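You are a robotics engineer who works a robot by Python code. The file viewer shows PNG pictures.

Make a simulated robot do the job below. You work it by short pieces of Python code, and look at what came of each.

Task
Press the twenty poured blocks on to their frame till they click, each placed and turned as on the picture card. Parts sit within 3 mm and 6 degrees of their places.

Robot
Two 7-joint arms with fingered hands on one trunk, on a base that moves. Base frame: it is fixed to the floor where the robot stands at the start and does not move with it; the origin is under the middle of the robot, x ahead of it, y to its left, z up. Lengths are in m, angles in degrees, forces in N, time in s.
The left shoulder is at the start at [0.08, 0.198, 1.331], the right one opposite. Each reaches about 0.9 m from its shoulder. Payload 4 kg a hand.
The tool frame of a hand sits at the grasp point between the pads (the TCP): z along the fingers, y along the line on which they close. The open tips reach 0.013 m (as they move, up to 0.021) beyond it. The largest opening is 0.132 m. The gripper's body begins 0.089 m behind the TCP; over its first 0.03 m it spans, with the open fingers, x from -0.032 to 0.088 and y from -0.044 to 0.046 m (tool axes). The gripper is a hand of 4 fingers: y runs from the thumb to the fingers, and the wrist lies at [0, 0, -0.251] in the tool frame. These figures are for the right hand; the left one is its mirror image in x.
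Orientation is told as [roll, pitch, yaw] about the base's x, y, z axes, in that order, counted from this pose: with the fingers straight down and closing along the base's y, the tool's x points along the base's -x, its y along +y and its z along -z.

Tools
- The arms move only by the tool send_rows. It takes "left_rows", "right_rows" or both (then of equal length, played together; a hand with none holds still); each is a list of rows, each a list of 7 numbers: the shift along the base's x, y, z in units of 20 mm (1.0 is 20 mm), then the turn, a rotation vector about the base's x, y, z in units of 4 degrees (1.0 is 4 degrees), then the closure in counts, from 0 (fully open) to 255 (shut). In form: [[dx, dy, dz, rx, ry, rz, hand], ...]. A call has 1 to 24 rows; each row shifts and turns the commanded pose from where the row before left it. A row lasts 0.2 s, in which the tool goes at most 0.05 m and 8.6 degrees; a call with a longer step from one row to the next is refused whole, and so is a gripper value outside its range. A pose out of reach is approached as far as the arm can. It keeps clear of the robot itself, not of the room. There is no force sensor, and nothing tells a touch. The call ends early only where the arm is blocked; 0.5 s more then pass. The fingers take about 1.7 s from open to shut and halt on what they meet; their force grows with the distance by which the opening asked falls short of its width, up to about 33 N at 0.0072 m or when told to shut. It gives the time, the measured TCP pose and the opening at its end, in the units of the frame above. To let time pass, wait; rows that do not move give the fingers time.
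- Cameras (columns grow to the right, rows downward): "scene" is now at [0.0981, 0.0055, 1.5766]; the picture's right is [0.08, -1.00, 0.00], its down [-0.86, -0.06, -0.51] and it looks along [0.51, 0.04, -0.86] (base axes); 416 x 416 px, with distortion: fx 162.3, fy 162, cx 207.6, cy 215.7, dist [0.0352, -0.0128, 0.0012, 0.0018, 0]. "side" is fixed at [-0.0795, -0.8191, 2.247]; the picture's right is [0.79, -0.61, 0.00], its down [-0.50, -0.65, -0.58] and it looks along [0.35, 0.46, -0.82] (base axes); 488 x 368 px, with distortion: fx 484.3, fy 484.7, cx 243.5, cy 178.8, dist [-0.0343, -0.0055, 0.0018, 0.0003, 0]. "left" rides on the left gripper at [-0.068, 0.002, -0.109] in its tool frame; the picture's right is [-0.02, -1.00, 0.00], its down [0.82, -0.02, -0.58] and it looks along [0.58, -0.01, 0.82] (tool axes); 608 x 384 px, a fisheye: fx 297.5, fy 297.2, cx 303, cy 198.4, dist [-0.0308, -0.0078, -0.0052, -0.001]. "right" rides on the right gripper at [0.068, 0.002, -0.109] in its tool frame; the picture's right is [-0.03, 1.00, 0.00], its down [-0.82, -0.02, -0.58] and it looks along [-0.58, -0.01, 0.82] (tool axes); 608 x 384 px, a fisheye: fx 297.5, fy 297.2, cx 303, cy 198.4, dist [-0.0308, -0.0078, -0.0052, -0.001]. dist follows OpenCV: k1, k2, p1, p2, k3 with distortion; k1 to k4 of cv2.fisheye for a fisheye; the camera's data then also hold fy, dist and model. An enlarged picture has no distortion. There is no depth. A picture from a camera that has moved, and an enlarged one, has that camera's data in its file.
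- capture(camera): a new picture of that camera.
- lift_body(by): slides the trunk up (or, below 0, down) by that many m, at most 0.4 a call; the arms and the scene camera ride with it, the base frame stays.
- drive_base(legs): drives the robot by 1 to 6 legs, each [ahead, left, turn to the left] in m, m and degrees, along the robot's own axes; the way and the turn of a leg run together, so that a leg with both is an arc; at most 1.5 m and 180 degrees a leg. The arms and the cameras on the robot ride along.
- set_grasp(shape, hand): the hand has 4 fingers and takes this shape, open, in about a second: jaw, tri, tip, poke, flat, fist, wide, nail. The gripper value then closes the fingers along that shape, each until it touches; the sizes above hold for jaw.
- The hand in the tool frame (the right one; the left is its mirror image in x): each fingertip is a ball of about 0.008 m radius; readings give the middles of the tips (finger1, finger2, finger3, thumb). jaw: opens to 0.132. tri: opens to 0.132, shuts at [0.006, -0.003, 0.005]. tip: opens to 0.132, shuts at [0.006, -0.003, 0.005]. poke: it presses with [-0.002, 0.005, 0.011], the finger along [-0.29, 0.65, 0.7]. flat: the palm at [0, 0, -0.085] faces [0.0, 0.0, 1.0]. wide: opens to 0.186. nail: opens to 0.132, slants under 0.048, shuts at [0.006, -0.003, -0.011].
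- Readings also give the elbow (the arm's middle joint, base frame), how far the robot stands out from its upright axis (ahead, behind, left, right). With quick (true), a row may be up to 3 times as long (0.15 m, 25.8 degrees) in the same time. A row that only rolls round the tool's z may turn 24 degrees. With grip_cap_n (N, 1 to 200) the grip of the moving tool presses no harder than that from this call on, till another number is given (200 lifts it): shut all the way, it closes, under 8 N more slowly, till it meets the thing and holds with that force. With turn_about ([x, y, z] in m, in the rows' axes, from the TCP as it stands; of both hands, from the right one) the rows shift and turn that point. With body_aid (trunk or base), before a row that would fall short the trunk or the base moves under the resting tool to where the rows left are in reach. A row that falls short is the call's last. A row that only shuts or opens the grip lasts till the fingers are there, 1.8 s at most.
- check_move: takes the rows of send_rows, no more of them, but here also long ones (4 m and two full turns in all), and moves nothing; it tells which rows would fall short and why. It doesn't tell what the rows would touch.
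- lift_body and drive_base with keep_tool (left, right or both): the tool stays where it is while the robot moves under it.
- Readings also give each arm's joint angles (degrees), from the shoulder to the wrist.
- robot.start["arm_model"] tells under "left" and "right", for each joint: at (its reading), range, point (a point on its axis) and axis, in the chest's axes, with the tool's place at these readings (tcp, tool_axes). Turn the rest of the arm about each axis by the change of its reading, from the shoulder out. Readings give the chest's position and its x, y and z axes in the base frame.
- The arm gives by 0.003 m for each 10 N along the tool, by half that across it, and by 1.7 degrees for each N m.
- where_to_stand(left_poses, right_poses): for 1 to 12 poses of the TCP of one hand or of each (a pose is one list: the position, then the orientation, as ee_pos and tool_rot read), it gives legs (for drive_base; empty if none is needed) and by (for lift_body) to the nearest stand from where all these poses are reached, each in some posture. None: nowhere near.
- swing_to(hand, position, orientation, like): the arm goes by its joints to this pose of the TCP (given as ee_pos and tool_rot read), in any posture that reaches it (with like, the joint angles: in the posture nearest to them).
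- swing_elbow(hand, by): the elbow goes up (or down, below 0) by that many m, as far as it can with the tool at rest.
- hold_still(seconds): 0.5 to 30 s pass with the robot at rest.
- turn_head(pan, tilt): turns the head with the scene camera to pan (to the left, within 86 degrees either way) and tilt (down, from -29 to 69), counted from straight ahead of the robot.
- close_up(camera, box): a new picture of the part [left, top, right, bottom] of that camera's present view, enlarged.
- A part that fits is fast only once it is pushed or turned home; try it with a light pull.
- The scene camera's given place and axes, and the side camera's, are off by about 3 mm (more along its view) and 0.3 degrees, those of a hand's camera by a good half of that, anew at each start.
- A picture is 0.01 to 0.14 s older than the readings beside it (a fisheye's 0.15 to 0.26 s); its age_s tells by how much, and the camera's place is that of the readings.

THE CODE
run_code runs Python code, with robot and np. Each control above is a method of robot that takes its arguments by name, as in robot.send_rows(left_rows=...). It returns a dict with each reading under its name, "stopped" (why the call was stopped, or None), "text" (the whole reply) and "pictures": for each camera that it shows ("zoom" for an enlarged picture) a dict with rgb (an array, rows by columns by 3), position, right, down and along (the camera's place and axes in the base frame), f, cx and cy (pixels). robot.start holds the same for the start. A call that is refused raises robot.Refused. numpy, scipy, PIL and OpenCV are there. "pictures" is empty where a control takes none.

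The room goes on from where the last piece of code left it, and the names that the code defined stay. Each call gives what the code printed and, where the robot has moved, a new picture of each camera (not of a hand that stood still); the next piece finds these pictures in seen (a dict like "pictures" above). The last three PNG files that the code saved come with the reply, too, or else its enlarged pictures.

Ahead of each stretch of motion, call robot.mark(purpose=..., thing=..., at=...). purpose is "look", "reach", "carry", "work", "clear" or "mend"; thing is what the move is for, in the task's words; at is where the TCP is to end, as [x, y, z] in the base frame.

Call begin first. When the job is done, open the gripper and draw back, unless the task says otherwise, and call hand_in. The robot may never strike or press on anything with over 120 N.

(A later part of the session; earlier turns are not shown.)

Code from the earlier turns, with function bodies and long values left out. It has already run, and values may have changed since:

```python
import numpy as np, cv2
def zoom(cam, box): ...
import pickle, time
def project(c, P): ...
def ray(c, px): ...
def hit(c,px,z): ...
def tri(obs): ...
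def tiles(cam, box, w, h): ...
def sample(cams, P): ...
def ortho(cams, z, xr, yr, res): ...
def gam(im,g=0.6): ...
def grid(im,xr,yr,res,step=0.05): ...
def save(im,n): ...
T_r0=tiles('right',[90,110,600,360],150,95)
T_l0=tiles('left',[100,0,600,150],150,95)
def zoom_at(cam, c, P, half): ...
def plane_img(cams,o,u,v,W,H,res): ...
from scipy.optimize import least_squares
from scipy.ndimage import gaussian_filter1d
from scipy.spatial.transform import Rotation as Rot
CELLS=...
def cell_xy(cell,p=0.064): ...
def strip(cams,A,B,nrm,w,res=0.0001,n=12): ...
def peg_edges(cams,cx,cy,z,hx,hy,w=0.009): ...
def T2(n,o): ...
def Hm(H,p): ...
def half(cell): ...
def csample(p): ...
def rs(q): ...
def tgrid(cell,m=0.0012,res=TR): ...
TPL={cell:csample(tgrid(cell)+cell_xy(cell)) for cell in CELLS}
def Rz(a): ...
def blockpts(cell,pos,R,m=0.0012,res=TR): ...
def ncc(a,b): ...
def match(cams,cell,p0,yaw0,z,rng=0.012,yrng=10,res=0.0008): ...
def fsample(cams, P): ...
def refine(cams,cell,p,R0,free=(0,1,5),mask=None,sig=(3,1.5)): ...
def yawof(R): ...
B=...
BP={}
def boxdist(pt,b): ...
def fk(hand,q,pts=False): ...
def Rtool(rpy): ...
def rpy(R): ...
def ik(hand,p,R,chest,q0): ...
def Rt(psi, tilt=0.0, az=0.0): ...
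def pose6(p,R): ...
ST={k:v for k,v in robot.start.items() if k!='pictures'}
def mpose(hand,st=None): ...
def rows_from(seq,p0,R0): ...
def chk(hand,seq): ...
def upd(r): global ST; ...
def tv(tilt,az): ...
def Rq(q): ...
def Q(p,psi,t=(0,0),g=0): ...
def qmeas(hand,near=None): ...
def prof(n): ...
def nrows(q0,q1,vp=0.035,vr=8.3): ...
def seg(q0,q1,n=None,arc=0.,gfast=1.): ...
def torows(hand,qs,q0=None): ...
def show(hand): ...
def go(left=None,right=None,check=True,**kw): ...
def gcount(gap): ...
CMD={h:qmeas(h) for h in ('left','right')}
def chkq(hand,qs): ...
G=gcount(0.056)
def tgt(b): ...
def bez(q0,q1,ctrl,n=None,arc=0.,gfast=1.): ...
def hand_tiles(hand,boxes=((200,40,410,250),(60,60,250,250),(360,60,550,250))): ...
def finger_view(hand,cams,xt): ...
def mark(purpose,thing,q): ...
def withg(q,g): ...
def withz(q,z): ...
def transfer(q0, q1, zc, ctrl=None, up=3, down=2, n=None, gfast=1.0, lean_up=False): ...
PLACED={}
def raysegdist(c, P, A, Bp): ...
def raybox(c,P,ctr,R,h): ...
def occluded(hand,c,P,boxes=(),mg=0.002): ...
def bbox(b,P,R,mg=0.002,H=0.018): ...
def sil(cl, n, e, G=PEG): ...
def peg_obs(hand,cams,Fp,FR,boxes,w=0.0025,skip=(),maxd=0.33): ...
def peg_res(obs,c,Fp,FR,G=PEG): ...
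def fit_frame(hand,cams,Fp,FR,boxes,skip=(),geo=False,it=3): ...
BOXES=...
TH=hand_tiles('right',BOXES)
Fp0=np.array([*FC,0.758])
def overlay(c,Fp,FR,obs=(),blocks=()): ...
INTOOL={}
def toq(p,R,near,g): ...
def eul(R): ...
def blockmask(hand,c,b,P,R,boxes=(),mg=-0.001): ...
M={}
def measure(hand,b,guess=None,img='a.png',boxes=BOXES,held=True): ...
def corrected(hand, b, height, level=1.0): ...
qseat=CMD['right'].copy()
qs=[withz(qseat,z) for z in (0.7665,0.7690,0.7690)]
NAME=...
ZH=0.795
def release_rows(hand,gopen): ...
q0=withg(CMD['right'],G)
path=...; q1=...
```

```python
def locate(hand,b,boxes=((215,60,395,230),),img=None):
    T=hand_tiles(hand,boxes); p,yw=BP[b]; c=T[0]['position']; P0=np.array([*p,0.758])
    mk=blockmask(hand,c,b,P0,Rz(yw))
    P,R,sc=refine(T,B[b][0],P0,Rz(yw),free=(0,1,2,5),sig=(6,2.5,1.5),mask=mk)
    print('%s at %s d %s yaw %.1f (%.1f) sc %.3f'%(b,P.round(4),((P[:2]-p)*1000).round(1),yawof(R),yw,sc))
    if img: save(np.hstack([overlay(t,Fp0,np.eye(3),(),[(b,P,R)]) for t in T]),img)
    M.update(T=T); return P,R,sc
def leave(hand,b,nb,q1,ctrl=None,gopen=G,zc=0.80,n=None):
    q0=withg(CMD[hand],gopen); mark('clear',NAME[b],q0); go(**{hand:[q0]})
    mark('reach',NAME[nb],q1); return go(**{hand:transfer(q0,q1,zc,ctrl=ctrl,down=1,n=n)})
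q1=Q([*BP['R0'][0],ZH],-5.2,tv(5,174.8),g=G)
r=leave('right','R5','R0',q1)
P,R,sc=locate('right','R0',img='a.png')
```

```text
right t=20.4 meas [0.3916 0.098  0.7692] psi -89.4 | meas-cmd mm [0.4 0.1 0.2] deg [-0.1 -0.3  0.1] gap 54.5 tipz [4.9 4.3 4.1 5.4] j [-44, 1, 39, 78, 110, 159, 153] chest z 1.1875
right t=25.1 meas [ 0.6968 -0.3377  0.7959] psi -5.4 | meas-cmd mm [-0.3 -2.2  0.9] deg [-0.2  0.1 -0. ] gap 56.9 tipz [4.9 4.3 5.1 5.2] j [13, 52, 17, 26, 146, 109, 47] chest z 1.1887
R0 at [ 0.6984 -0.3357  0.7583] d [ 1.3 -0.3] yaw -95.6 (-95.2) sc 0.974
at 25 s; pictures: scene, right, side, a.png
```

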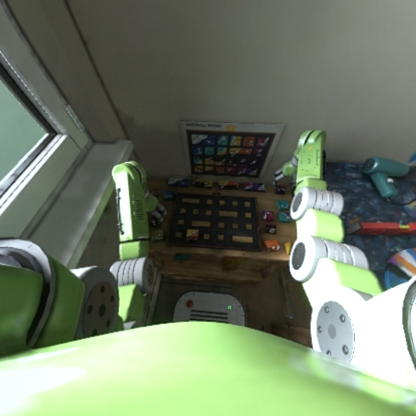

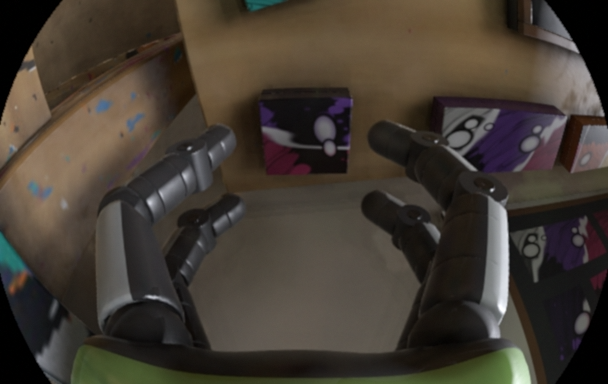

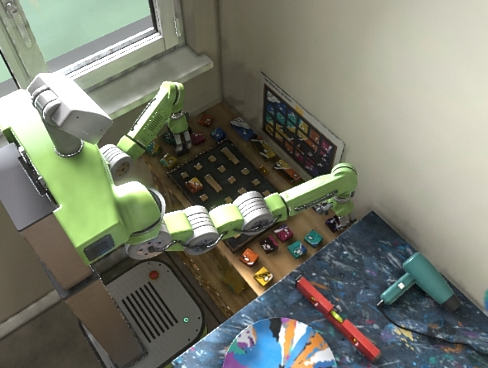

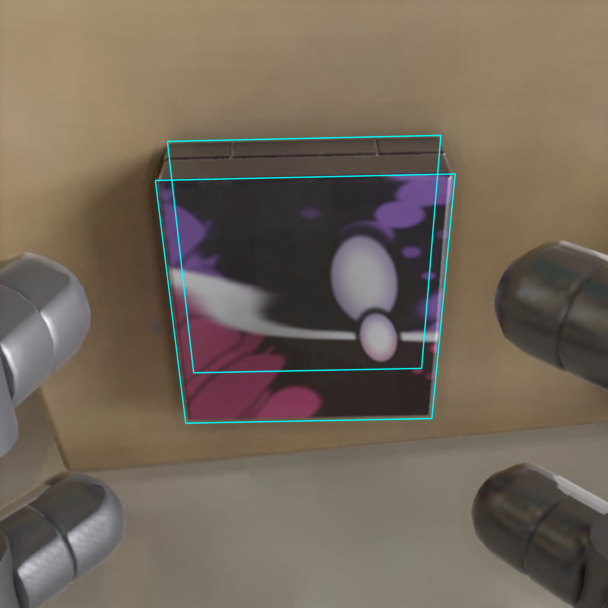

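```python
ZB=0.7583
def grasp_q(hand,b,P,R,d=0.006,w=0.5,off=(0,0)):
    p,yw=BP[b]; p=p+w*(P[:2]-p)+np.array(off); dy=(yawof(R)-yw+180)%360-180
    q=CMD[hand].copy(); q[3]+=dy*w
    q[:3]=np.array([*p,ZB-d])-Rq(q)[:,2]*0.005
    return q,p-np.array(off),yw+dy*w
def pick(hand,b,P,R,d=0.006,w=0.5,off=(0,0),cap=25):
    qg,p,yw=grasp_q(hand,b,P,R,d,w,off); mark('reach',NAME[b],qg)
    r=go(**{hand:seg(CMD[hand],qg,n=5)+[qg,withg(qg,255)]},grip_cap_n=cap)
    Rh=Rq(qg); INTOOL[b]=(Rh.T@(np.array([*p,ZB])-qg[:3]),Rh.T@Rz(yw)); BP[b]=(p,yw)
    wd=0.048 if B[b][0][2]==1 else 0.112
    assert wd-0.008<ST[hand+'_finger_gap']<wd+0.002,'grip width'
def place_q(hand,b,near,height=0.0045):
    t,Rb=INTOOL[b]; Rh=Rb.T; p=Fp0+[*cell_xy(B[b][0]),0.018+height]-Rh@t
    return toq(p,Rh,near,255)
def carry(hand,b,near,ctrl=None,zc=0.802,n=None,up=3):
    q1=place_q(hand,b,near); mark('carry',NAME[b],q1)
    go(**{hand:transfer(CMD[hand].copy(),q1,zc,ctrl=ctrl,n=n,up=up)})
    return measure(hand,b)
pick('right','R0',P,R)
m=carry('right','R0',90)
```

```text
right t=27.7 meas [ 0.6972 -0.3372  0.7567] psi -5.4 | meas-cmd mm [-0.1 -1.6 -0.6] deg [-0.   0.2 -0. ] gap 43.6 tipz [5.1 5.4 4.5 4. ] j [13, 55, 9, 25, 150, 101, 51] chest z 1.1886
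right t=31.7 meas [ 0.5198 -0.1589  0.7786] psi 89.8 | meas-cmd mm [-1.4 -1.2 -0.9] deg [-0.2  0.1  0.1] gap 43.6 tipz [5.1 5.4 4.5 4. ] j [-2, -9, 70, 47, 133, 138, -49] chest z 1.1843
R0 sc 0.972 intool [ 0.1 -1.9 -3. ] | frame [ 0.6171 -0.0556  0.883 ] [-0.    0.    3.08] n=0 med 0.000 | REL mm [-132.85   61.35 -119.4 ] deg [-0.8   0.1  -3.44]
at 32 s; pictures: scene, right, side, a.png
```

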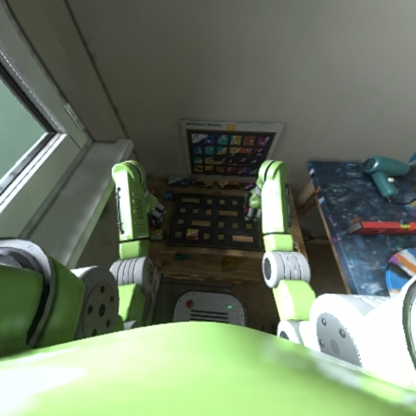

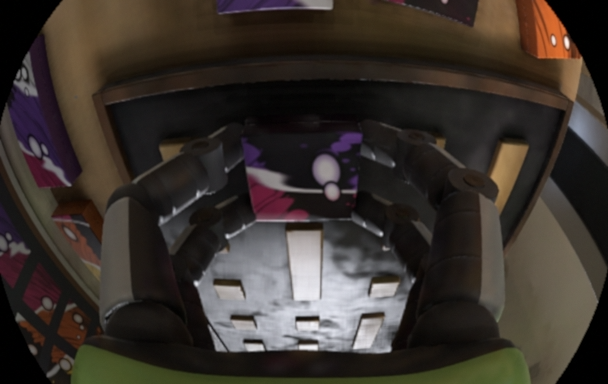

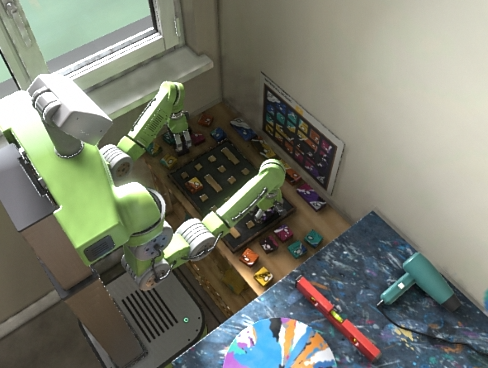

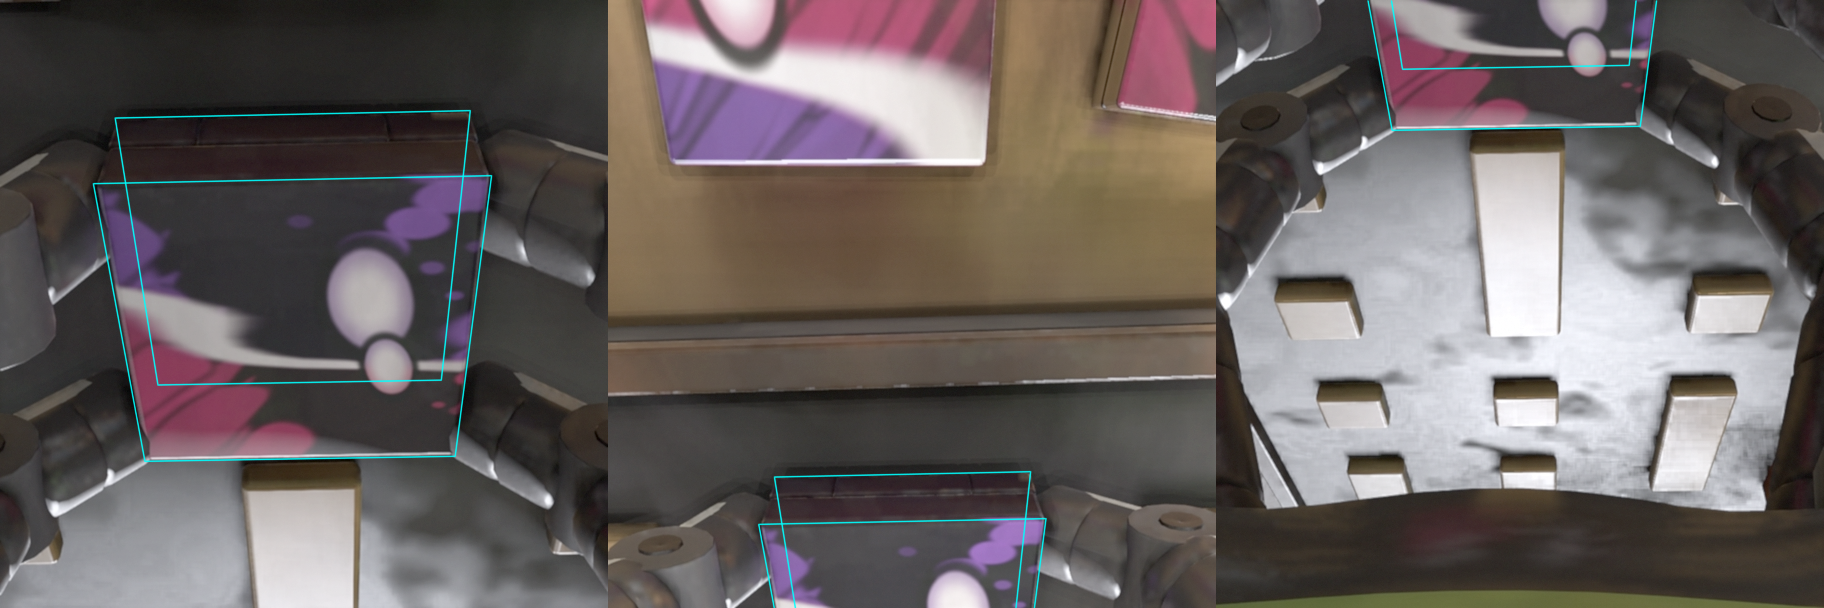

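```python
Tglare=M['T']
ims=[]
for nm,T in (('l0',T_l0),('r0',T_r0),('th',TH)):
    c=T[0]['position']; Fp,FR=Fp0.copy(),np.eye(3)
    for k in range(3):
        obs=peg_obs(None,T,Fp,FR,[],w=(0.004,0.002,0.0015)[k],maxd=0.6)
        ps=lambda q:(Fp+q[:3]*1e-3,Rot.from_rotvec(np.radians(q[3:6])).as_matrix()@FR)
        s=least_squares(lambda q:np.r_[peg_res(obs,c,*ps(q)),q[3:5]*0.5],np.zeros(6),loss='soft_l1',f_scale=0.05); Fp,FR=ps(s.x)
    print(nm,Fp.round(4),eul(FR).round(2),len(obs),np.median(abs(s.fun)),'cam',(FR.T@(c-Fp)).round(3))
    row=[]
    for n,d0,t0 in (((1,0),0.140,-0.1),((-1,0),0.140,-0.12 if nm!='th' else 0.16),((0,1),0.204,-0.11),((0,-1),0.204,-0.1)):
        n=np.array(n,float); tg=np.abs(n[::-1]); S,Tt=np.meshgrid(np.arange(-0.02,0.02,0.0001),np.arange(-0.01,0.01,0.0001))
        X=n*(d0+S[...,None])+tg*(t0+Tt[...,None]); im=gam(sample(T,Fp+X[...,0:1]*FR[:,0]+X[...,1:2]*FR[:,1]))
        for k in range(0,400,20): cv2.line(im,(k,0),(k,20 if k!=200 else 50),(0,255,0),1)
        row.append(im)
    ims.append(np.hstack(row))
save(np.vstack(ims),'a.png')
```

```text
l0 [0.4888 0.0027 0.759 ] [ 0.09 -0.02  0.13] 383 0.052509535047874395 cam [-0.063  0.152  0.342]
r0 [0.4898 0.0025 0.759 ] [ 0.11 -0.07 -0.05] 261 0.039966646378156126 cam [-0.261 -0.116  0.296]
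th [0.4888 0.0012 0.7568] [ 0.04 -0.24 -0.04] 201 0.06116204974843109 cam [-0.092  0.165  0.132]
at 32 s; pictures: a.png
```

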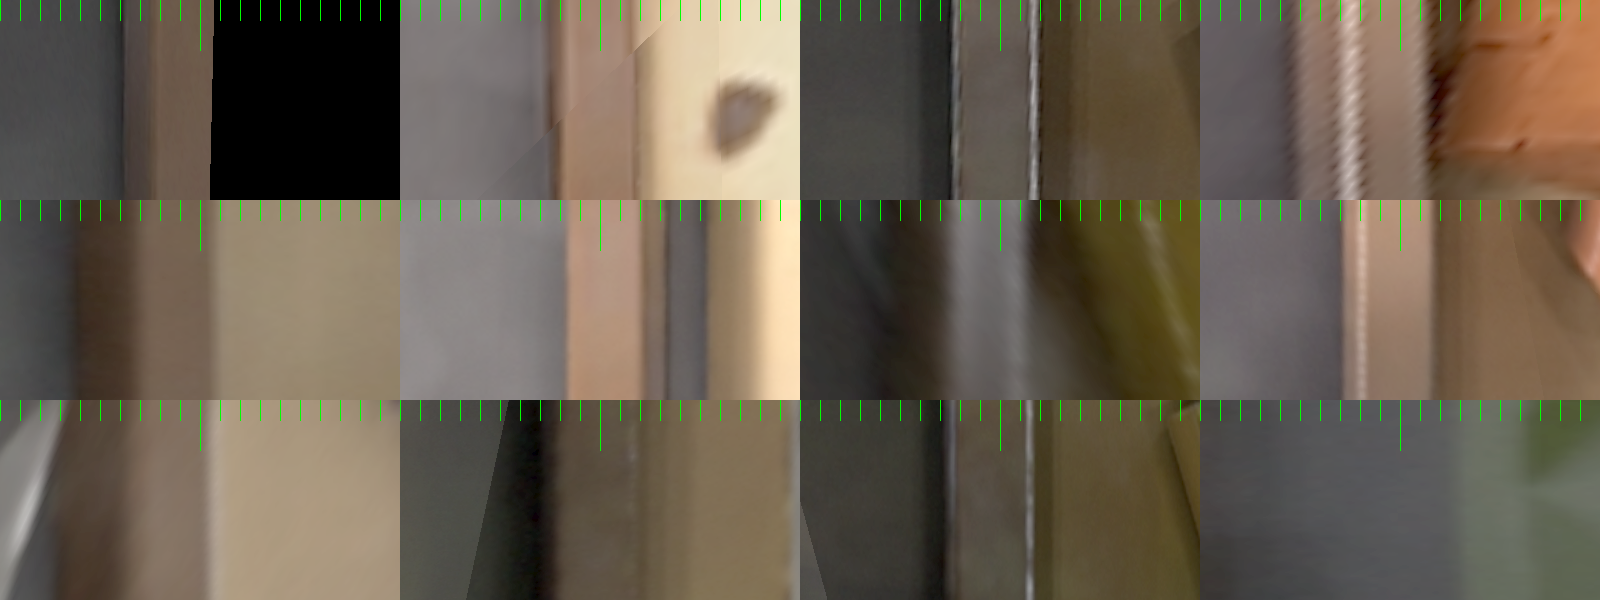

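```python
ZSEAT=0.0113
def palm_occ(c,X):
    return np.zeros(len(X),bool)
def edge_samples(cl,skip,maxd):
    E=[]
    for cell in CELLS:
        if cell in skip: continue
        ext=0.032*(cell[2]-1)
        for n in map(np.array,((1.,0),(-1.,0),(0,1.),(0,-1.))):
            tg=np.array([-n[1],n[0]]); e=cell_xy(cell)+n*(ext if n[1] else 0); l=0.012+(ext if n[0] else 0)
            so=sil(cl,n,e); face=((cl[:2]-e)@n-0.012)/cl[2]>0.25
            for t in np.arange(-l+0.006,l-0.0059,0.004 if l<0.02 else 0.008):
                E.append(('face' if face else 'peg',n,e,e+n*so+tg*t,tg))
    for n in map(np.array,((1.,0),(-1.,0),(0,1.),(0,-1.))):
        tg=np.array([-n[1],n[0]]); d,l=(0.140,0.19) if n[0] else (0.204,0.125); e=n*d
        u=(cl[:2]-e)@n; nn=n if u<0 else -n
        if abs(u)/cl[2]<0.15: continue
        so=silrim(cl,nn,e)
        for t in np.arange(-l,l,0.012): E.append(('rim',nn,e,e+nn*so+tg*t,tg))
    return [o for o in E if np.linalg.norm(np.r_[o[3],0]-cl)<maxd]
def silrim(cl,n,e):
    u=(cl[:2]-e)@n; w=cl[2]; r=0.0008; d=np.array([0.004-r-u,-0.0009-r-w]); a=np.arctan2(d[0],-d[1])+np.arcsin(r/np.hypot(*d)); return u+w*np.tan(a)
def edge_obs(hand,cams,Fp,FR,boxes,w,skip,maxd=0.33):
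    c=cams[0]['position']; cl=FR.T@(c-Fp); E=edge_samples(cl,skip,maxd); s=np.arange(-w,w+1e-6,0.0001)
    C=np.array([o[3] for o in E]); N=np.array([o[1] for o in E]); TGv=np.array([o[4] for o in E])
    W=lambda X: Fp+X[...,0:1]*FR[:,0]+X[...,1:2]*FR[:,1]
    occ=np.zeros(len(E),bool)
    if hand:
        for k in (-0.0015,0.0015): occ|=occluded(hand,c,W(C+N*k),boxes,mg=0.001)
    X=C[:,None,None]+N[:,None,None]*s[None,:,None,None]+TGv[:,None,None]*np.linspace(-0.0015,0.0015,5)[None,None,:,None]
    im,ok=fsample(cams,W(X).reshape(len(E),-1,3)); im=im.reshape(len(E),len(s),5,3).mean(2); ok=ok.all(1)&~occ
    out=[]
    for i,o in enumerate(E):
        if not ok[i]: continue
        pr=im[i]; a=pr[:5].mean(0); b_=pr[-5:].mean(0)
        normal=a[0]>1.25*a[2] and a[0]>1.5*b_[0] and b_[0]<1.35*b_[2]+4
        if o[0]!='rim' and normal: g=-gaussian_filter1d(pr[:,0],2,order=1); fr=0.35; wt=1.
        elif o[0]=='face': continue
        else:
            g=np.linalg.norm(gaussian_filter1d(pr,2,order=1,axis=0),axis=1); fr=0.75; wt=0.6 if o[0]=='peg' else 0.3
            if g.max()<0.6: continue
        cand=[k for k in range(3,len(g)-3) if g[k]>=g[k-1] and g[k]>=g[k+1] and g[k]>fr*g.max()]
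        if not cand: continue
        j=cand[-1]; dj=0.5*(g[j-1]-g[j+1])/(g[j-1]-2*g[j]+g[j+1]-1e-9)
        out.append((o[0],o[1],o[2],W(o[3]+o[1]*(s[j]+dj*0.0001)),wt))
    return out
def edge_res(obs,c,Fp,FR):
    cl=FR.T@(c-Fp); out=[]
    for kind,n,e,X,wt in obs:
        d=FR.T@(X-c)
        if kind=='blk':
            x=cl[:2]-d[:2]*(cl[2]-ZSEAT)/d[2]; r_=(x-e)@n
        else:
            x=cl[:2]-d[:2]*cl[2]/d[2]; r_=(x-e)@n-(silrim(cl,n,e) if kind=='rim' else sil(cl,n,e))
        out.append(r_*1000*min(1,0.15/np.linalg.norm(d))*wt)
    return np.array(out)
def block_obs(hand,cams,Fp,FR,boxes,others,maxd=0.26):
    c=cams[0]['position']; out=[]
    for o in others:
        e=cell_xy(B[o][0]); P0=Fp+FR@np.r_[e,ZSEAT]
        if np.linalg.norm(P0-c)>maxd: continue
        mk=blockmask(hand,c,o,P0,FR,boxes,mg=0.002) if hand else np.ones(TPL[B[o][0]].shape[:2],bool)
        mk=cv2.erode(mk.astype(np.uint8),np.ones((9,9),np.uint8))>0
        _,ok=fsample(cams,blockpts(B[o][0],P0,FR)[::4,::4])
        if (mk[::4,::4]&ok).sum()<0.3*29*29: continue
        try: P,R,sc=refine(cams,B[o][0],P0,FR,free=(0,1),mask=mk,sig=(4,1.5))
        except Exception as ex: continue
        if sc<0.7: continue
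        for n in (np.array([1.,0]),np.array([0,1.])): out+= [('blk',n,e,P,0.5)]*4
    return out
def fit_frame(hand,cams,Fp,FR,boxes,skip=(),others=(),maxd=0.33,ps_=(1.5,0.3)):
    c=cams[0]['position']; Fp0_,FR0_=Fp.copy(),FR.copy(); q=np.zeros(6)
    def ps(q):
        dR=Rot.from_rotvec(np.radians(q[3:6])).as_matrix(); return c+dR@(Fp0_-c)+q[:3]*1e-3,dR@FR0_
    bo=[]
    for k in range(3):
        obs=edge_obs(hand,cams,Fp,FR,boxes,(0.004,0.002,0.0013)[k],skip,maxd)
        if k==0: bo=block_obs(hand,cams,Fp,FR,boxes[:1],others,maxd=max(0.26,maxd-0.07))
        obs+=bo
        def rs(q):
            e=edge_res(obs,c,*ps(q)); f=(0.3,0.12,0.08)[k]
            return np.r_[np.sign(e)*f*np.sqrt(np.log1p((e/f)**2)),q[:3]/ps_[0]*0.15,q[3:]/ps_[1]*0.15]
        s=least_squares(rs,q); q=s.x; Fp,FR=ps(q)
    e=edge_res(obs,c,Fp,FR); kinds=[o[0] for o in obs]
    M['kinds']={k:(kinds.count(k),round(float(np.median([abs(v)/o[4] for v,o in zip(e,obs) if o[0]==k])),2)) for k in set(kinds)}
    return Fp,FR,obs,np.median(abs(e))
def measure(hand,b,guess=None,img='a.png',boxes=BOXES,held=True,T=None):
    T=T or hand_tiles(hand,boxes); p,Rh=mpose(hand); c=T[0]['position']
    if guess is None: P0,R0=p+Rh@INTOOL[b][0],Rh@INTOOL[b][1]
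    else: P0,R0=guess
    TT=T[:1] if B[b][0][2]==1 else T
    P,R,sc=refine(TT,B[b][0],P0,R0,free=(0,1,2,3,4,5),sig=(6,2.5,1.5),mask=blockmask(hand,c,b,P0,R0))
    if held and sc>0.85: INTOOL[b]=(Rh.T@(P-p),Rh.T@R)
    others=[o for o in PLACED if o!=b]
    bx=[bbox(b,P,R)]+[bbox(o,Fp0+[*cell_xy(B[o][0]),ZSEAT],np.eye(3),mg=0.003) for o in others]
    Fp,FR,obs,med=fit_frame(hand,T,Fp0,np.eye(3),bx,skip=[B[o][0] for o in others]+[B[b][0]],others=others)
    Pb=P-R[:,2]*0.018; rel=FR.T@(Pb-Fp)-[*cell_xy(B[b][0]),0]
    print('%s sc %.3f intool %s | frame %s %s %s\n   REL mm %s deg %s'%(b,sc,(Rh.T@(P-p)*1000).round(1),Fp.round(4),eul(FR).round(2),M['kinds'],(rel*1000).round(2),eul(FR.T@R).round(2)))
    M.update(P=P,R=R,Fp=Fp,FR=FR,rel=rel,T=T,obs=obs,sc=sc,ang=eul(FR.T@R))
    if img:
        bl=[(b,P,R)]+[(o,Fp+FR@np.r_[cell_xy(B[o][0]),ZSEAT],FR) for o in others]
        save(np.hstack([overlay(t,Fp,FR,obs,bl) for t in T[:3]]),img)
    return M
Fp0=np.array([0.4891,0.0022,0.7584])
t0=time.time(); m=measure('right','R0',T=Tglare); print(time.time()-t0)
```

```text
R0 sc 0.972 intool [ 0.1 -1.9 -3. ] | frame [0.4903 0.0035 0.7572] [-0.04  0.05 -0.07] {'peg': (11, 0.12), 'face': (4, 0.02), 'rim': (30, 0.07)}
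   REL mm [-0.42 -2.93  6.35] deg [-0.75  0.06 -0.28]
3.5188071727752686
at 32 s; pictures: a.png
```

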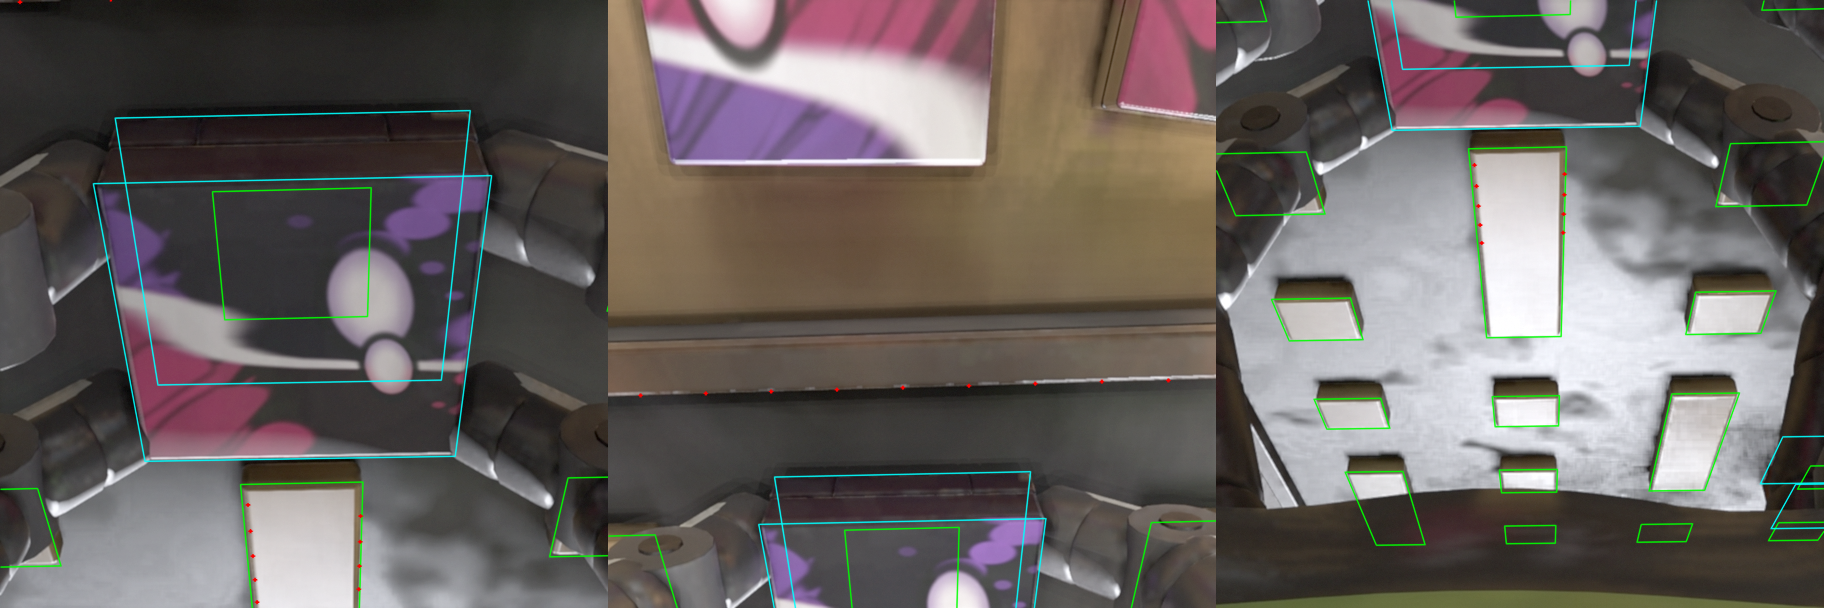

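```python
def occluded(hand,c,P,boxes=(),mg=0.002):
    p,R=mpose(hand); occ=np.zeros(len(P),bool)
    for t in ST[hand+'_fingertips']:
        sx=t[0]; sy=np.sign(t[1]); ty=abs(t[1])
        k=np.clip((0.074-ty)/0.04,0,1.3)
        ch=[(sx,sy*ty,t[2]),(sx,sy*(ty+0.010*k),-0.016),(sx,sy*(0.054+(ty-0.033)*0.2),-0.046),(sx,sy*0.036,-0.085)]
        ch=[p+R@np.array(v) for v in ch]
        for (A,Bp),r_ in zip(zip(ch[:-1],ch[1:]),(0.009,0.011,0.012)): occ|=raysegdist(c,P,A,Bp)<r_+mg
    d=(P-c)@R; sg=1 if hand=='right' else -1
    occ|=np.degrees(np.arctan2(-sg*d[:,0],d[:,2]))>35.3+28
    for ctr,Rb,h in boxes: occ|=raybox(c,P,ctr,Rb,h)
    return occ
import inspect
_old=edge_obs
def edge_obs(hand,cams,Fp,FR,boxes,w,skip,maxd=0.33):
    c=cams[0]['position']; cl=FR.T@(c-Fp); E=edge_samples(cl,skip,maxd); s=np.arange(-w,w+1e-6,0.0001)
    C=np.array([o[3] for o in E]); N=np.array([o[1] for o in E]); TGv=np.array([o[4] for o in E])
    W=lambda X: Fp+X[...,0:1]*FR[:,0]+X[...,1:2]*FR[:,1]
    occ=np.zeros(len(E),bool)
    if hand:
        for k in (-0.0015,0.0015): occ|=occluded(hand,c,W(C+N*k),boxes,mg=0.001)
    X=C[:,None,None]+N[:,None,None]*s[None,:,None,None]+TGv[:,None,None]*np.linspace(-0.0015,0.0015,5)[None,None,:,None]
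    im,ok=fsample(cams,W(X).reshape(len(E),-1,3)); im=im.reshape(len(E),len(s),5,3).mean(2); ok=ok.all(1)&~occ
    out=[]
    for i,o in enumerate(E):
        if not ok[i]: continue
        pr=im[i]; a=pr[:5].mean(0); b_=pr[-5:].mean(0)
        normal=a[0]>1.25*a[2] and a[0]>1.5*b_[0] and b_[0]<1.35*b_[2]+4
        if o[0]!='rim' and normal: g=-gaussian_filter1d(pr[:,0],2,order=1); fr=0.35; wt=1.
        elif o[0]=='face': continue
        else:
            g=np.linalg.norm(gaussian_filter1d(pr,2,order=1,axis=0),axis=1); fr=0.4 if o[0]=='peg' else 0.7; wt=0.6 if o[0]=='peg' else 0.3
            if g.max()<0.6: continue
        cand=[k for k in range(3,len(g)-3) if g[k]>=g[k-1] and g[k]>=g[k+1] and g[k]>fr*g.max()]
        if not cand: continue
        j=cand[-1]; dj=0.5*(g[j-1]-g[j+1])/(g[j-1]-2*g[j]+g[j+1]-1e-9)
        out.append((o[0],o[1],o[2],W(o[3]+o[1]*(s[j]+dj*0.0001)),wt))
    return out
m=measure('right','R0',T=Tglare)
bl=[('R0',M['P'],M['R'])]
save(np.vstack([np.hstack([overlay(t,M['Fp'],M['FR'],M['obs'],bl) for t in Tglare[i]]) for i in (slice(0,3),slice(3,6))]),'a.png')
```

```text
R0 sc 0.972 intool [ 0.1 -1.9 -3. ] | frame [0.4904 0.0034 0.7575] [ 0.05  0.07 -0.06] {'peg': (67, 0.05), 'face': (17, 0.14), 'rim': (31, 0.06)}
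   REL mm [-0.55 -2.9   6.3 ] deg [-0.85  0.04 -0.3 ]
at 32 s; pictures: a.png
```

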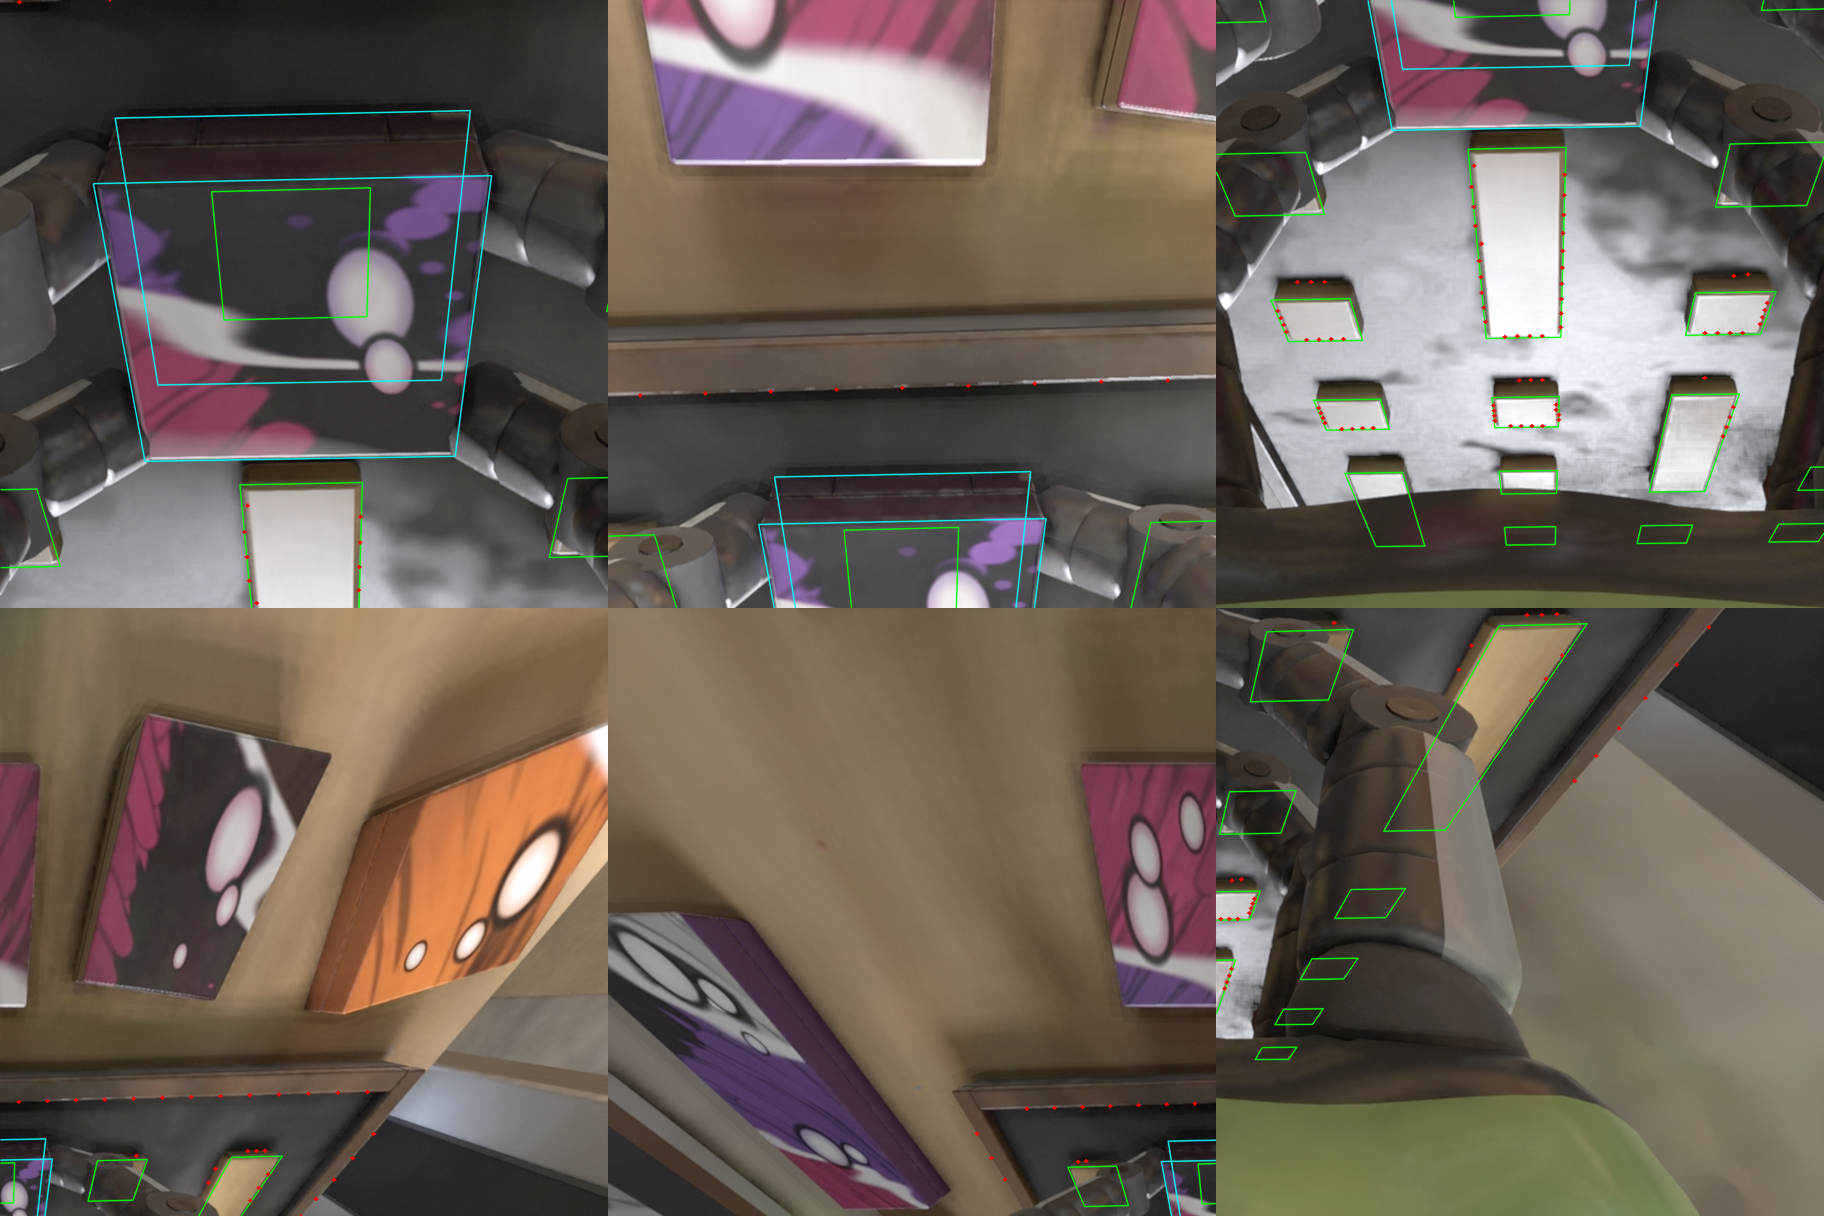

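```python
QS={}
def insert(hand,b,hs=(0.0035,0.0015,-0.0005,-0.003,-0.006,-0.0085,-0.0085),level=0.7):
    assert M['sc']>0.85 and np.abs(M['rel'][:2]).max()<0.007 and np.abs(M['ang']).max()<4
    hs=[h for h in hs if h<M['rel'][2]-0.0005 or h<=0.0015]
    QS[b]=corrected(hand,b,-0.0067,level); qs=[corrected(hand,b,h,level) for h in hs]
    mark('work',NAME[b],qs[-1]); go(**{hand:qs}); return measure(hand,b)
def presspull(hand,b,deep=0.0085,pull=0.0018):
    q=QS[b]; z=q[2]
    qs=[withz(q,z-d) for d in (0.005,deep,deep,deep,0.003,-pull,-pull,-pull)]
    mark('work',NAME[b],qs[-1]); go(**{hand:qs}); return measure(hand,b)
m=insert('right','R0')
```

```text
right t=33.2 meas [ 0.5207 -0.156   0.7676] psi 90.3 | meas-cmd mm [-1.  -1.   2.9] deg [-0.  -0.2  0.1] gap 43.8 tipz [5.1 5.4 4.9 4. ] j [-2, -8, 68, 48, 135, 136, -47] chest z 1.1853
R0 sc 0.971 intool [ 1.2 -0.8 -1.8] | frame [0.4896 0.0028 0.7574] [-0.13  0.04 -0.04] {'peg': (68, 0.05), 'face': (24, 0.13), 'rim': (33, 0.08)}
   REL mm [ 0.02 -0.33 -6.49] deg [-0.62  0.02  0.18]
at 33 s; pictures: scene, right, side, a.png
```

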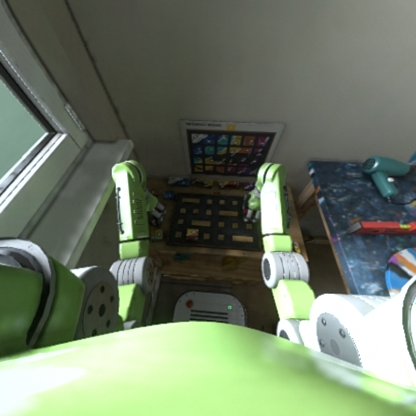

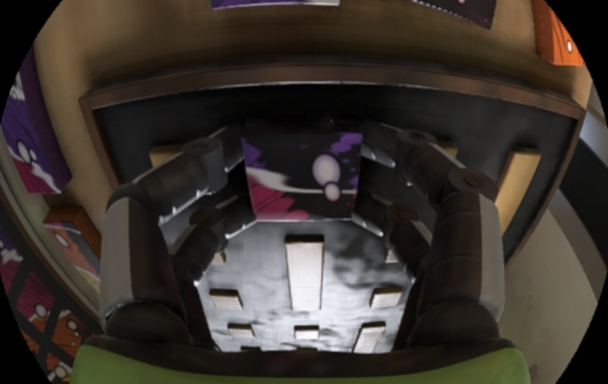

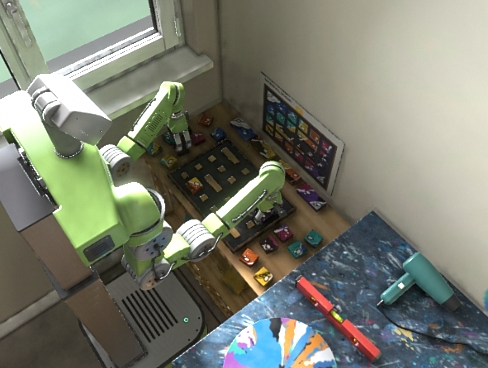

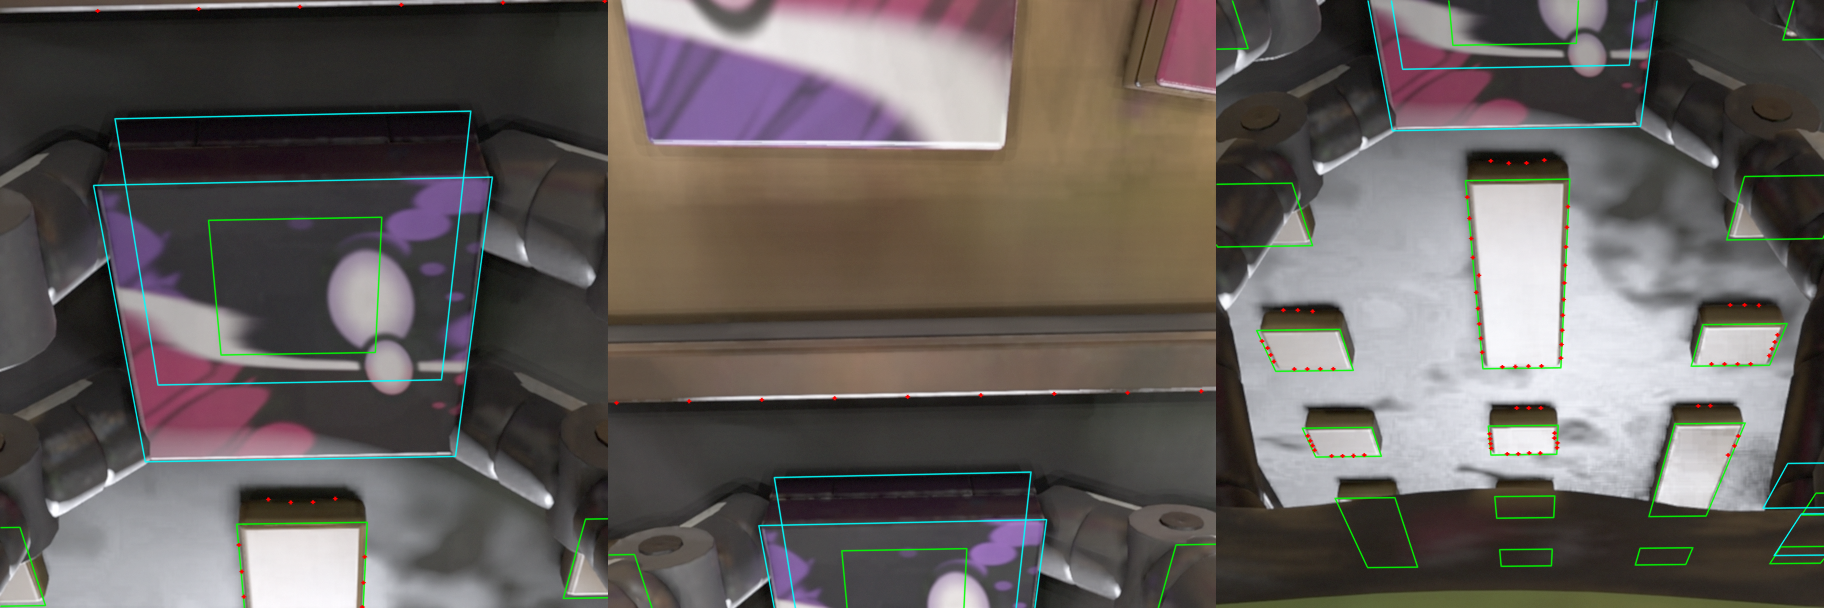

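```python
m=presspull('right','R0',deep=0.0075,pull=0.0016)
```

```text
right t=34.9 meas [ 0.5208 -0.156   0.7676] psi 90.3 | meas-cmd mm [-0.9 -1.  -0.5] deg [-0.  -0.2  0.2] gap 43.6 tipz [5.1 5.4 4.9 4. ] j [-2, -9, 68, 48, 135, 136, -48] chest z 1.1845
R0 sc 0.972 intool [ 1.2 -0.6 -1.9] | frame [0.4895 0.0029 0.758 ] [ 0.01  0.02 -0.03] {'peg': (68, 0.04), 'face': (19, 0.09), 'rim': (33, 0.07)}
   REL mm [ 0.01 -0.38 -6.6 ] deg [-0.65 -0.05  0.17]
at 35 s; pictures: scene, side, a.png
```

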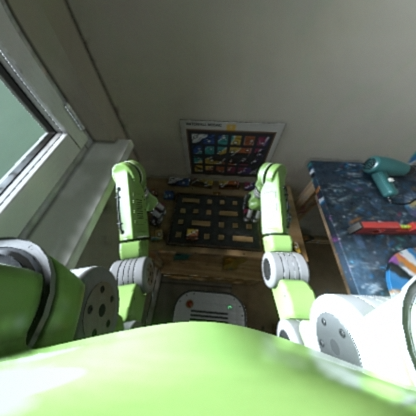

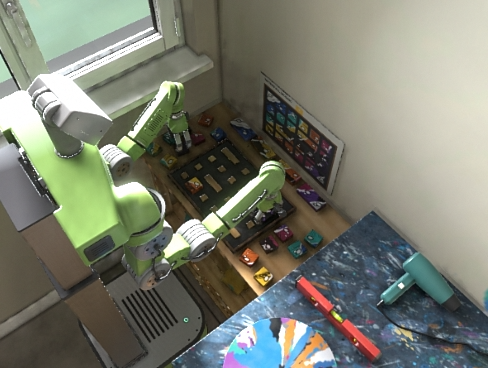

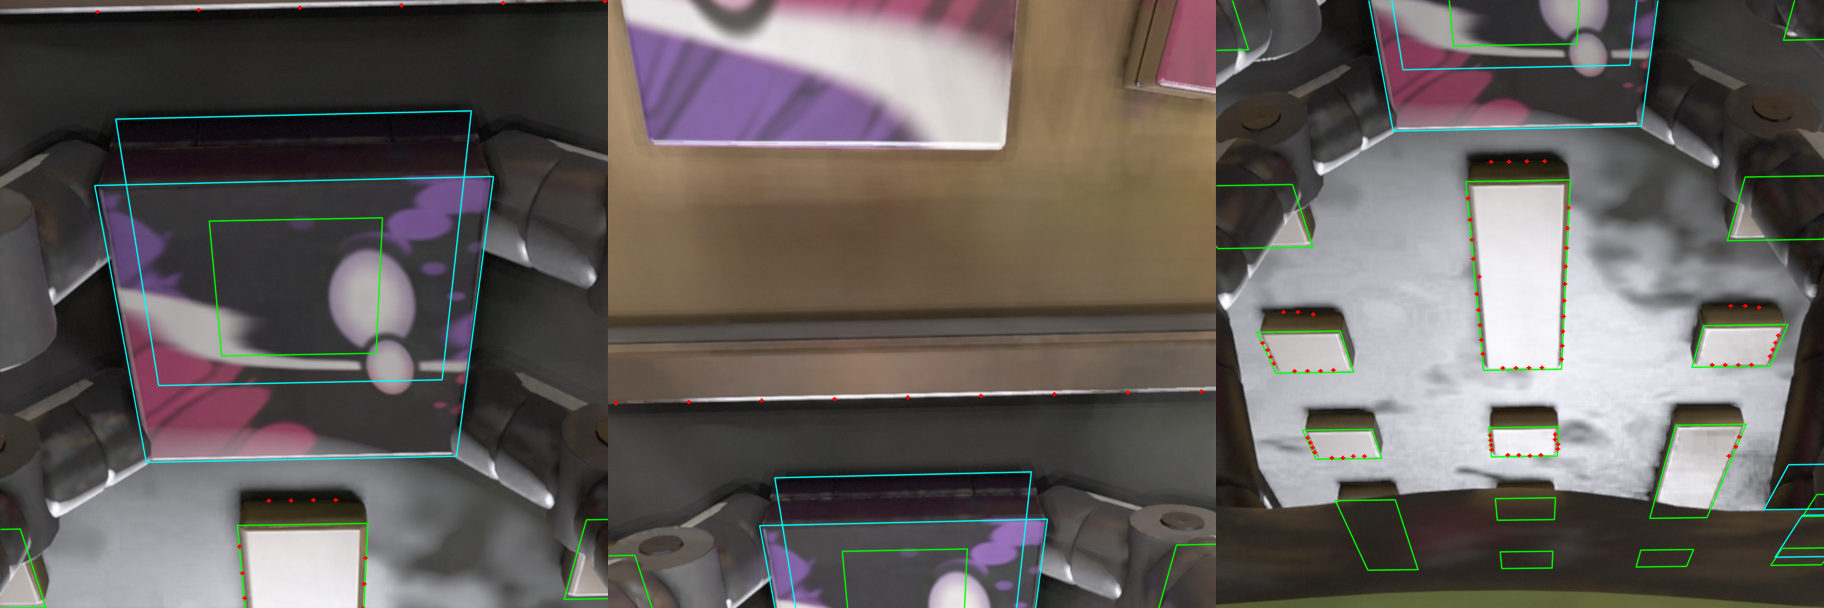

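```python
def camrel(): return M['FR'].T@(M['T'][0]['position']-M['Fp'])
c_before=camrel(); PLACED['R0']=M['rel'].copy(); g=(M['P'],M['R'])
q0=withg(CMD['right'],G); mark('clear',NAME['R0'],q0); go(right=[q0])
m=measure('right','R0',guess=g,held=False,img=None); print('hand sprang by',((camrel()-c_before)*1000).round(2))
for nb,psi,ctrl in (('R6',-74.3,None),('R6',105.7,None),('R3',-2.5,None)):
    q1=Q([*BP[nb][0],ZH],psi,g=G); path=transfer(q0,q1,0.80,ctrl=ctrl,down=1)
    print(nb,len(path),chkq('right',(path[::2] if len(path)>22 else path)+[q1,withz(q1,0.757)]))
```

```text
right t=36.4 meas [ 0.52   -0.1565  0.7674] psi 90.3 | meas-cmd mm [-1.7 -1.5 -0.7] deg [-0.  -0.2  0.2] gap 56.4 tipz [4.4 5.2 4.8 5.2] j [-2, -9, 68, 48, 135, 136, -48] chest z 1.1847
R0 sc 0.971 intool [-0.4 -2.  -1. ] | frame [0.4904 0.0041 0.7567] [-0.09  0.04 -0.13] {'peg': (66, 0.04), 'face': (19, 0.12), 'rim': (31, 0.09)}
   REL mm [ 0.02 -0.5  -6.52] deg [-0.72 -0.07  0.13]
hand sprang by [-0.01 -0.7   0.22]
R6 26 right hand would fall short: row 12, 13, 14 (row 12: the arm would meet the robot's body; short by 0.01 m and 10.0 degrees; another posture of the arm reaches the last pose)
R6 11 right hand would fall short: row 8, 10 (row 8: the arm would meet the robot's body; short by 0.011 m and 1.0 degrees; another posture of the arm reaches the last pose)
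R3 17 every row is in reach
at 36 s; pictures: scene, right, side, 251_zoom.png, 252_zoom.png, 253_zoom.png
```

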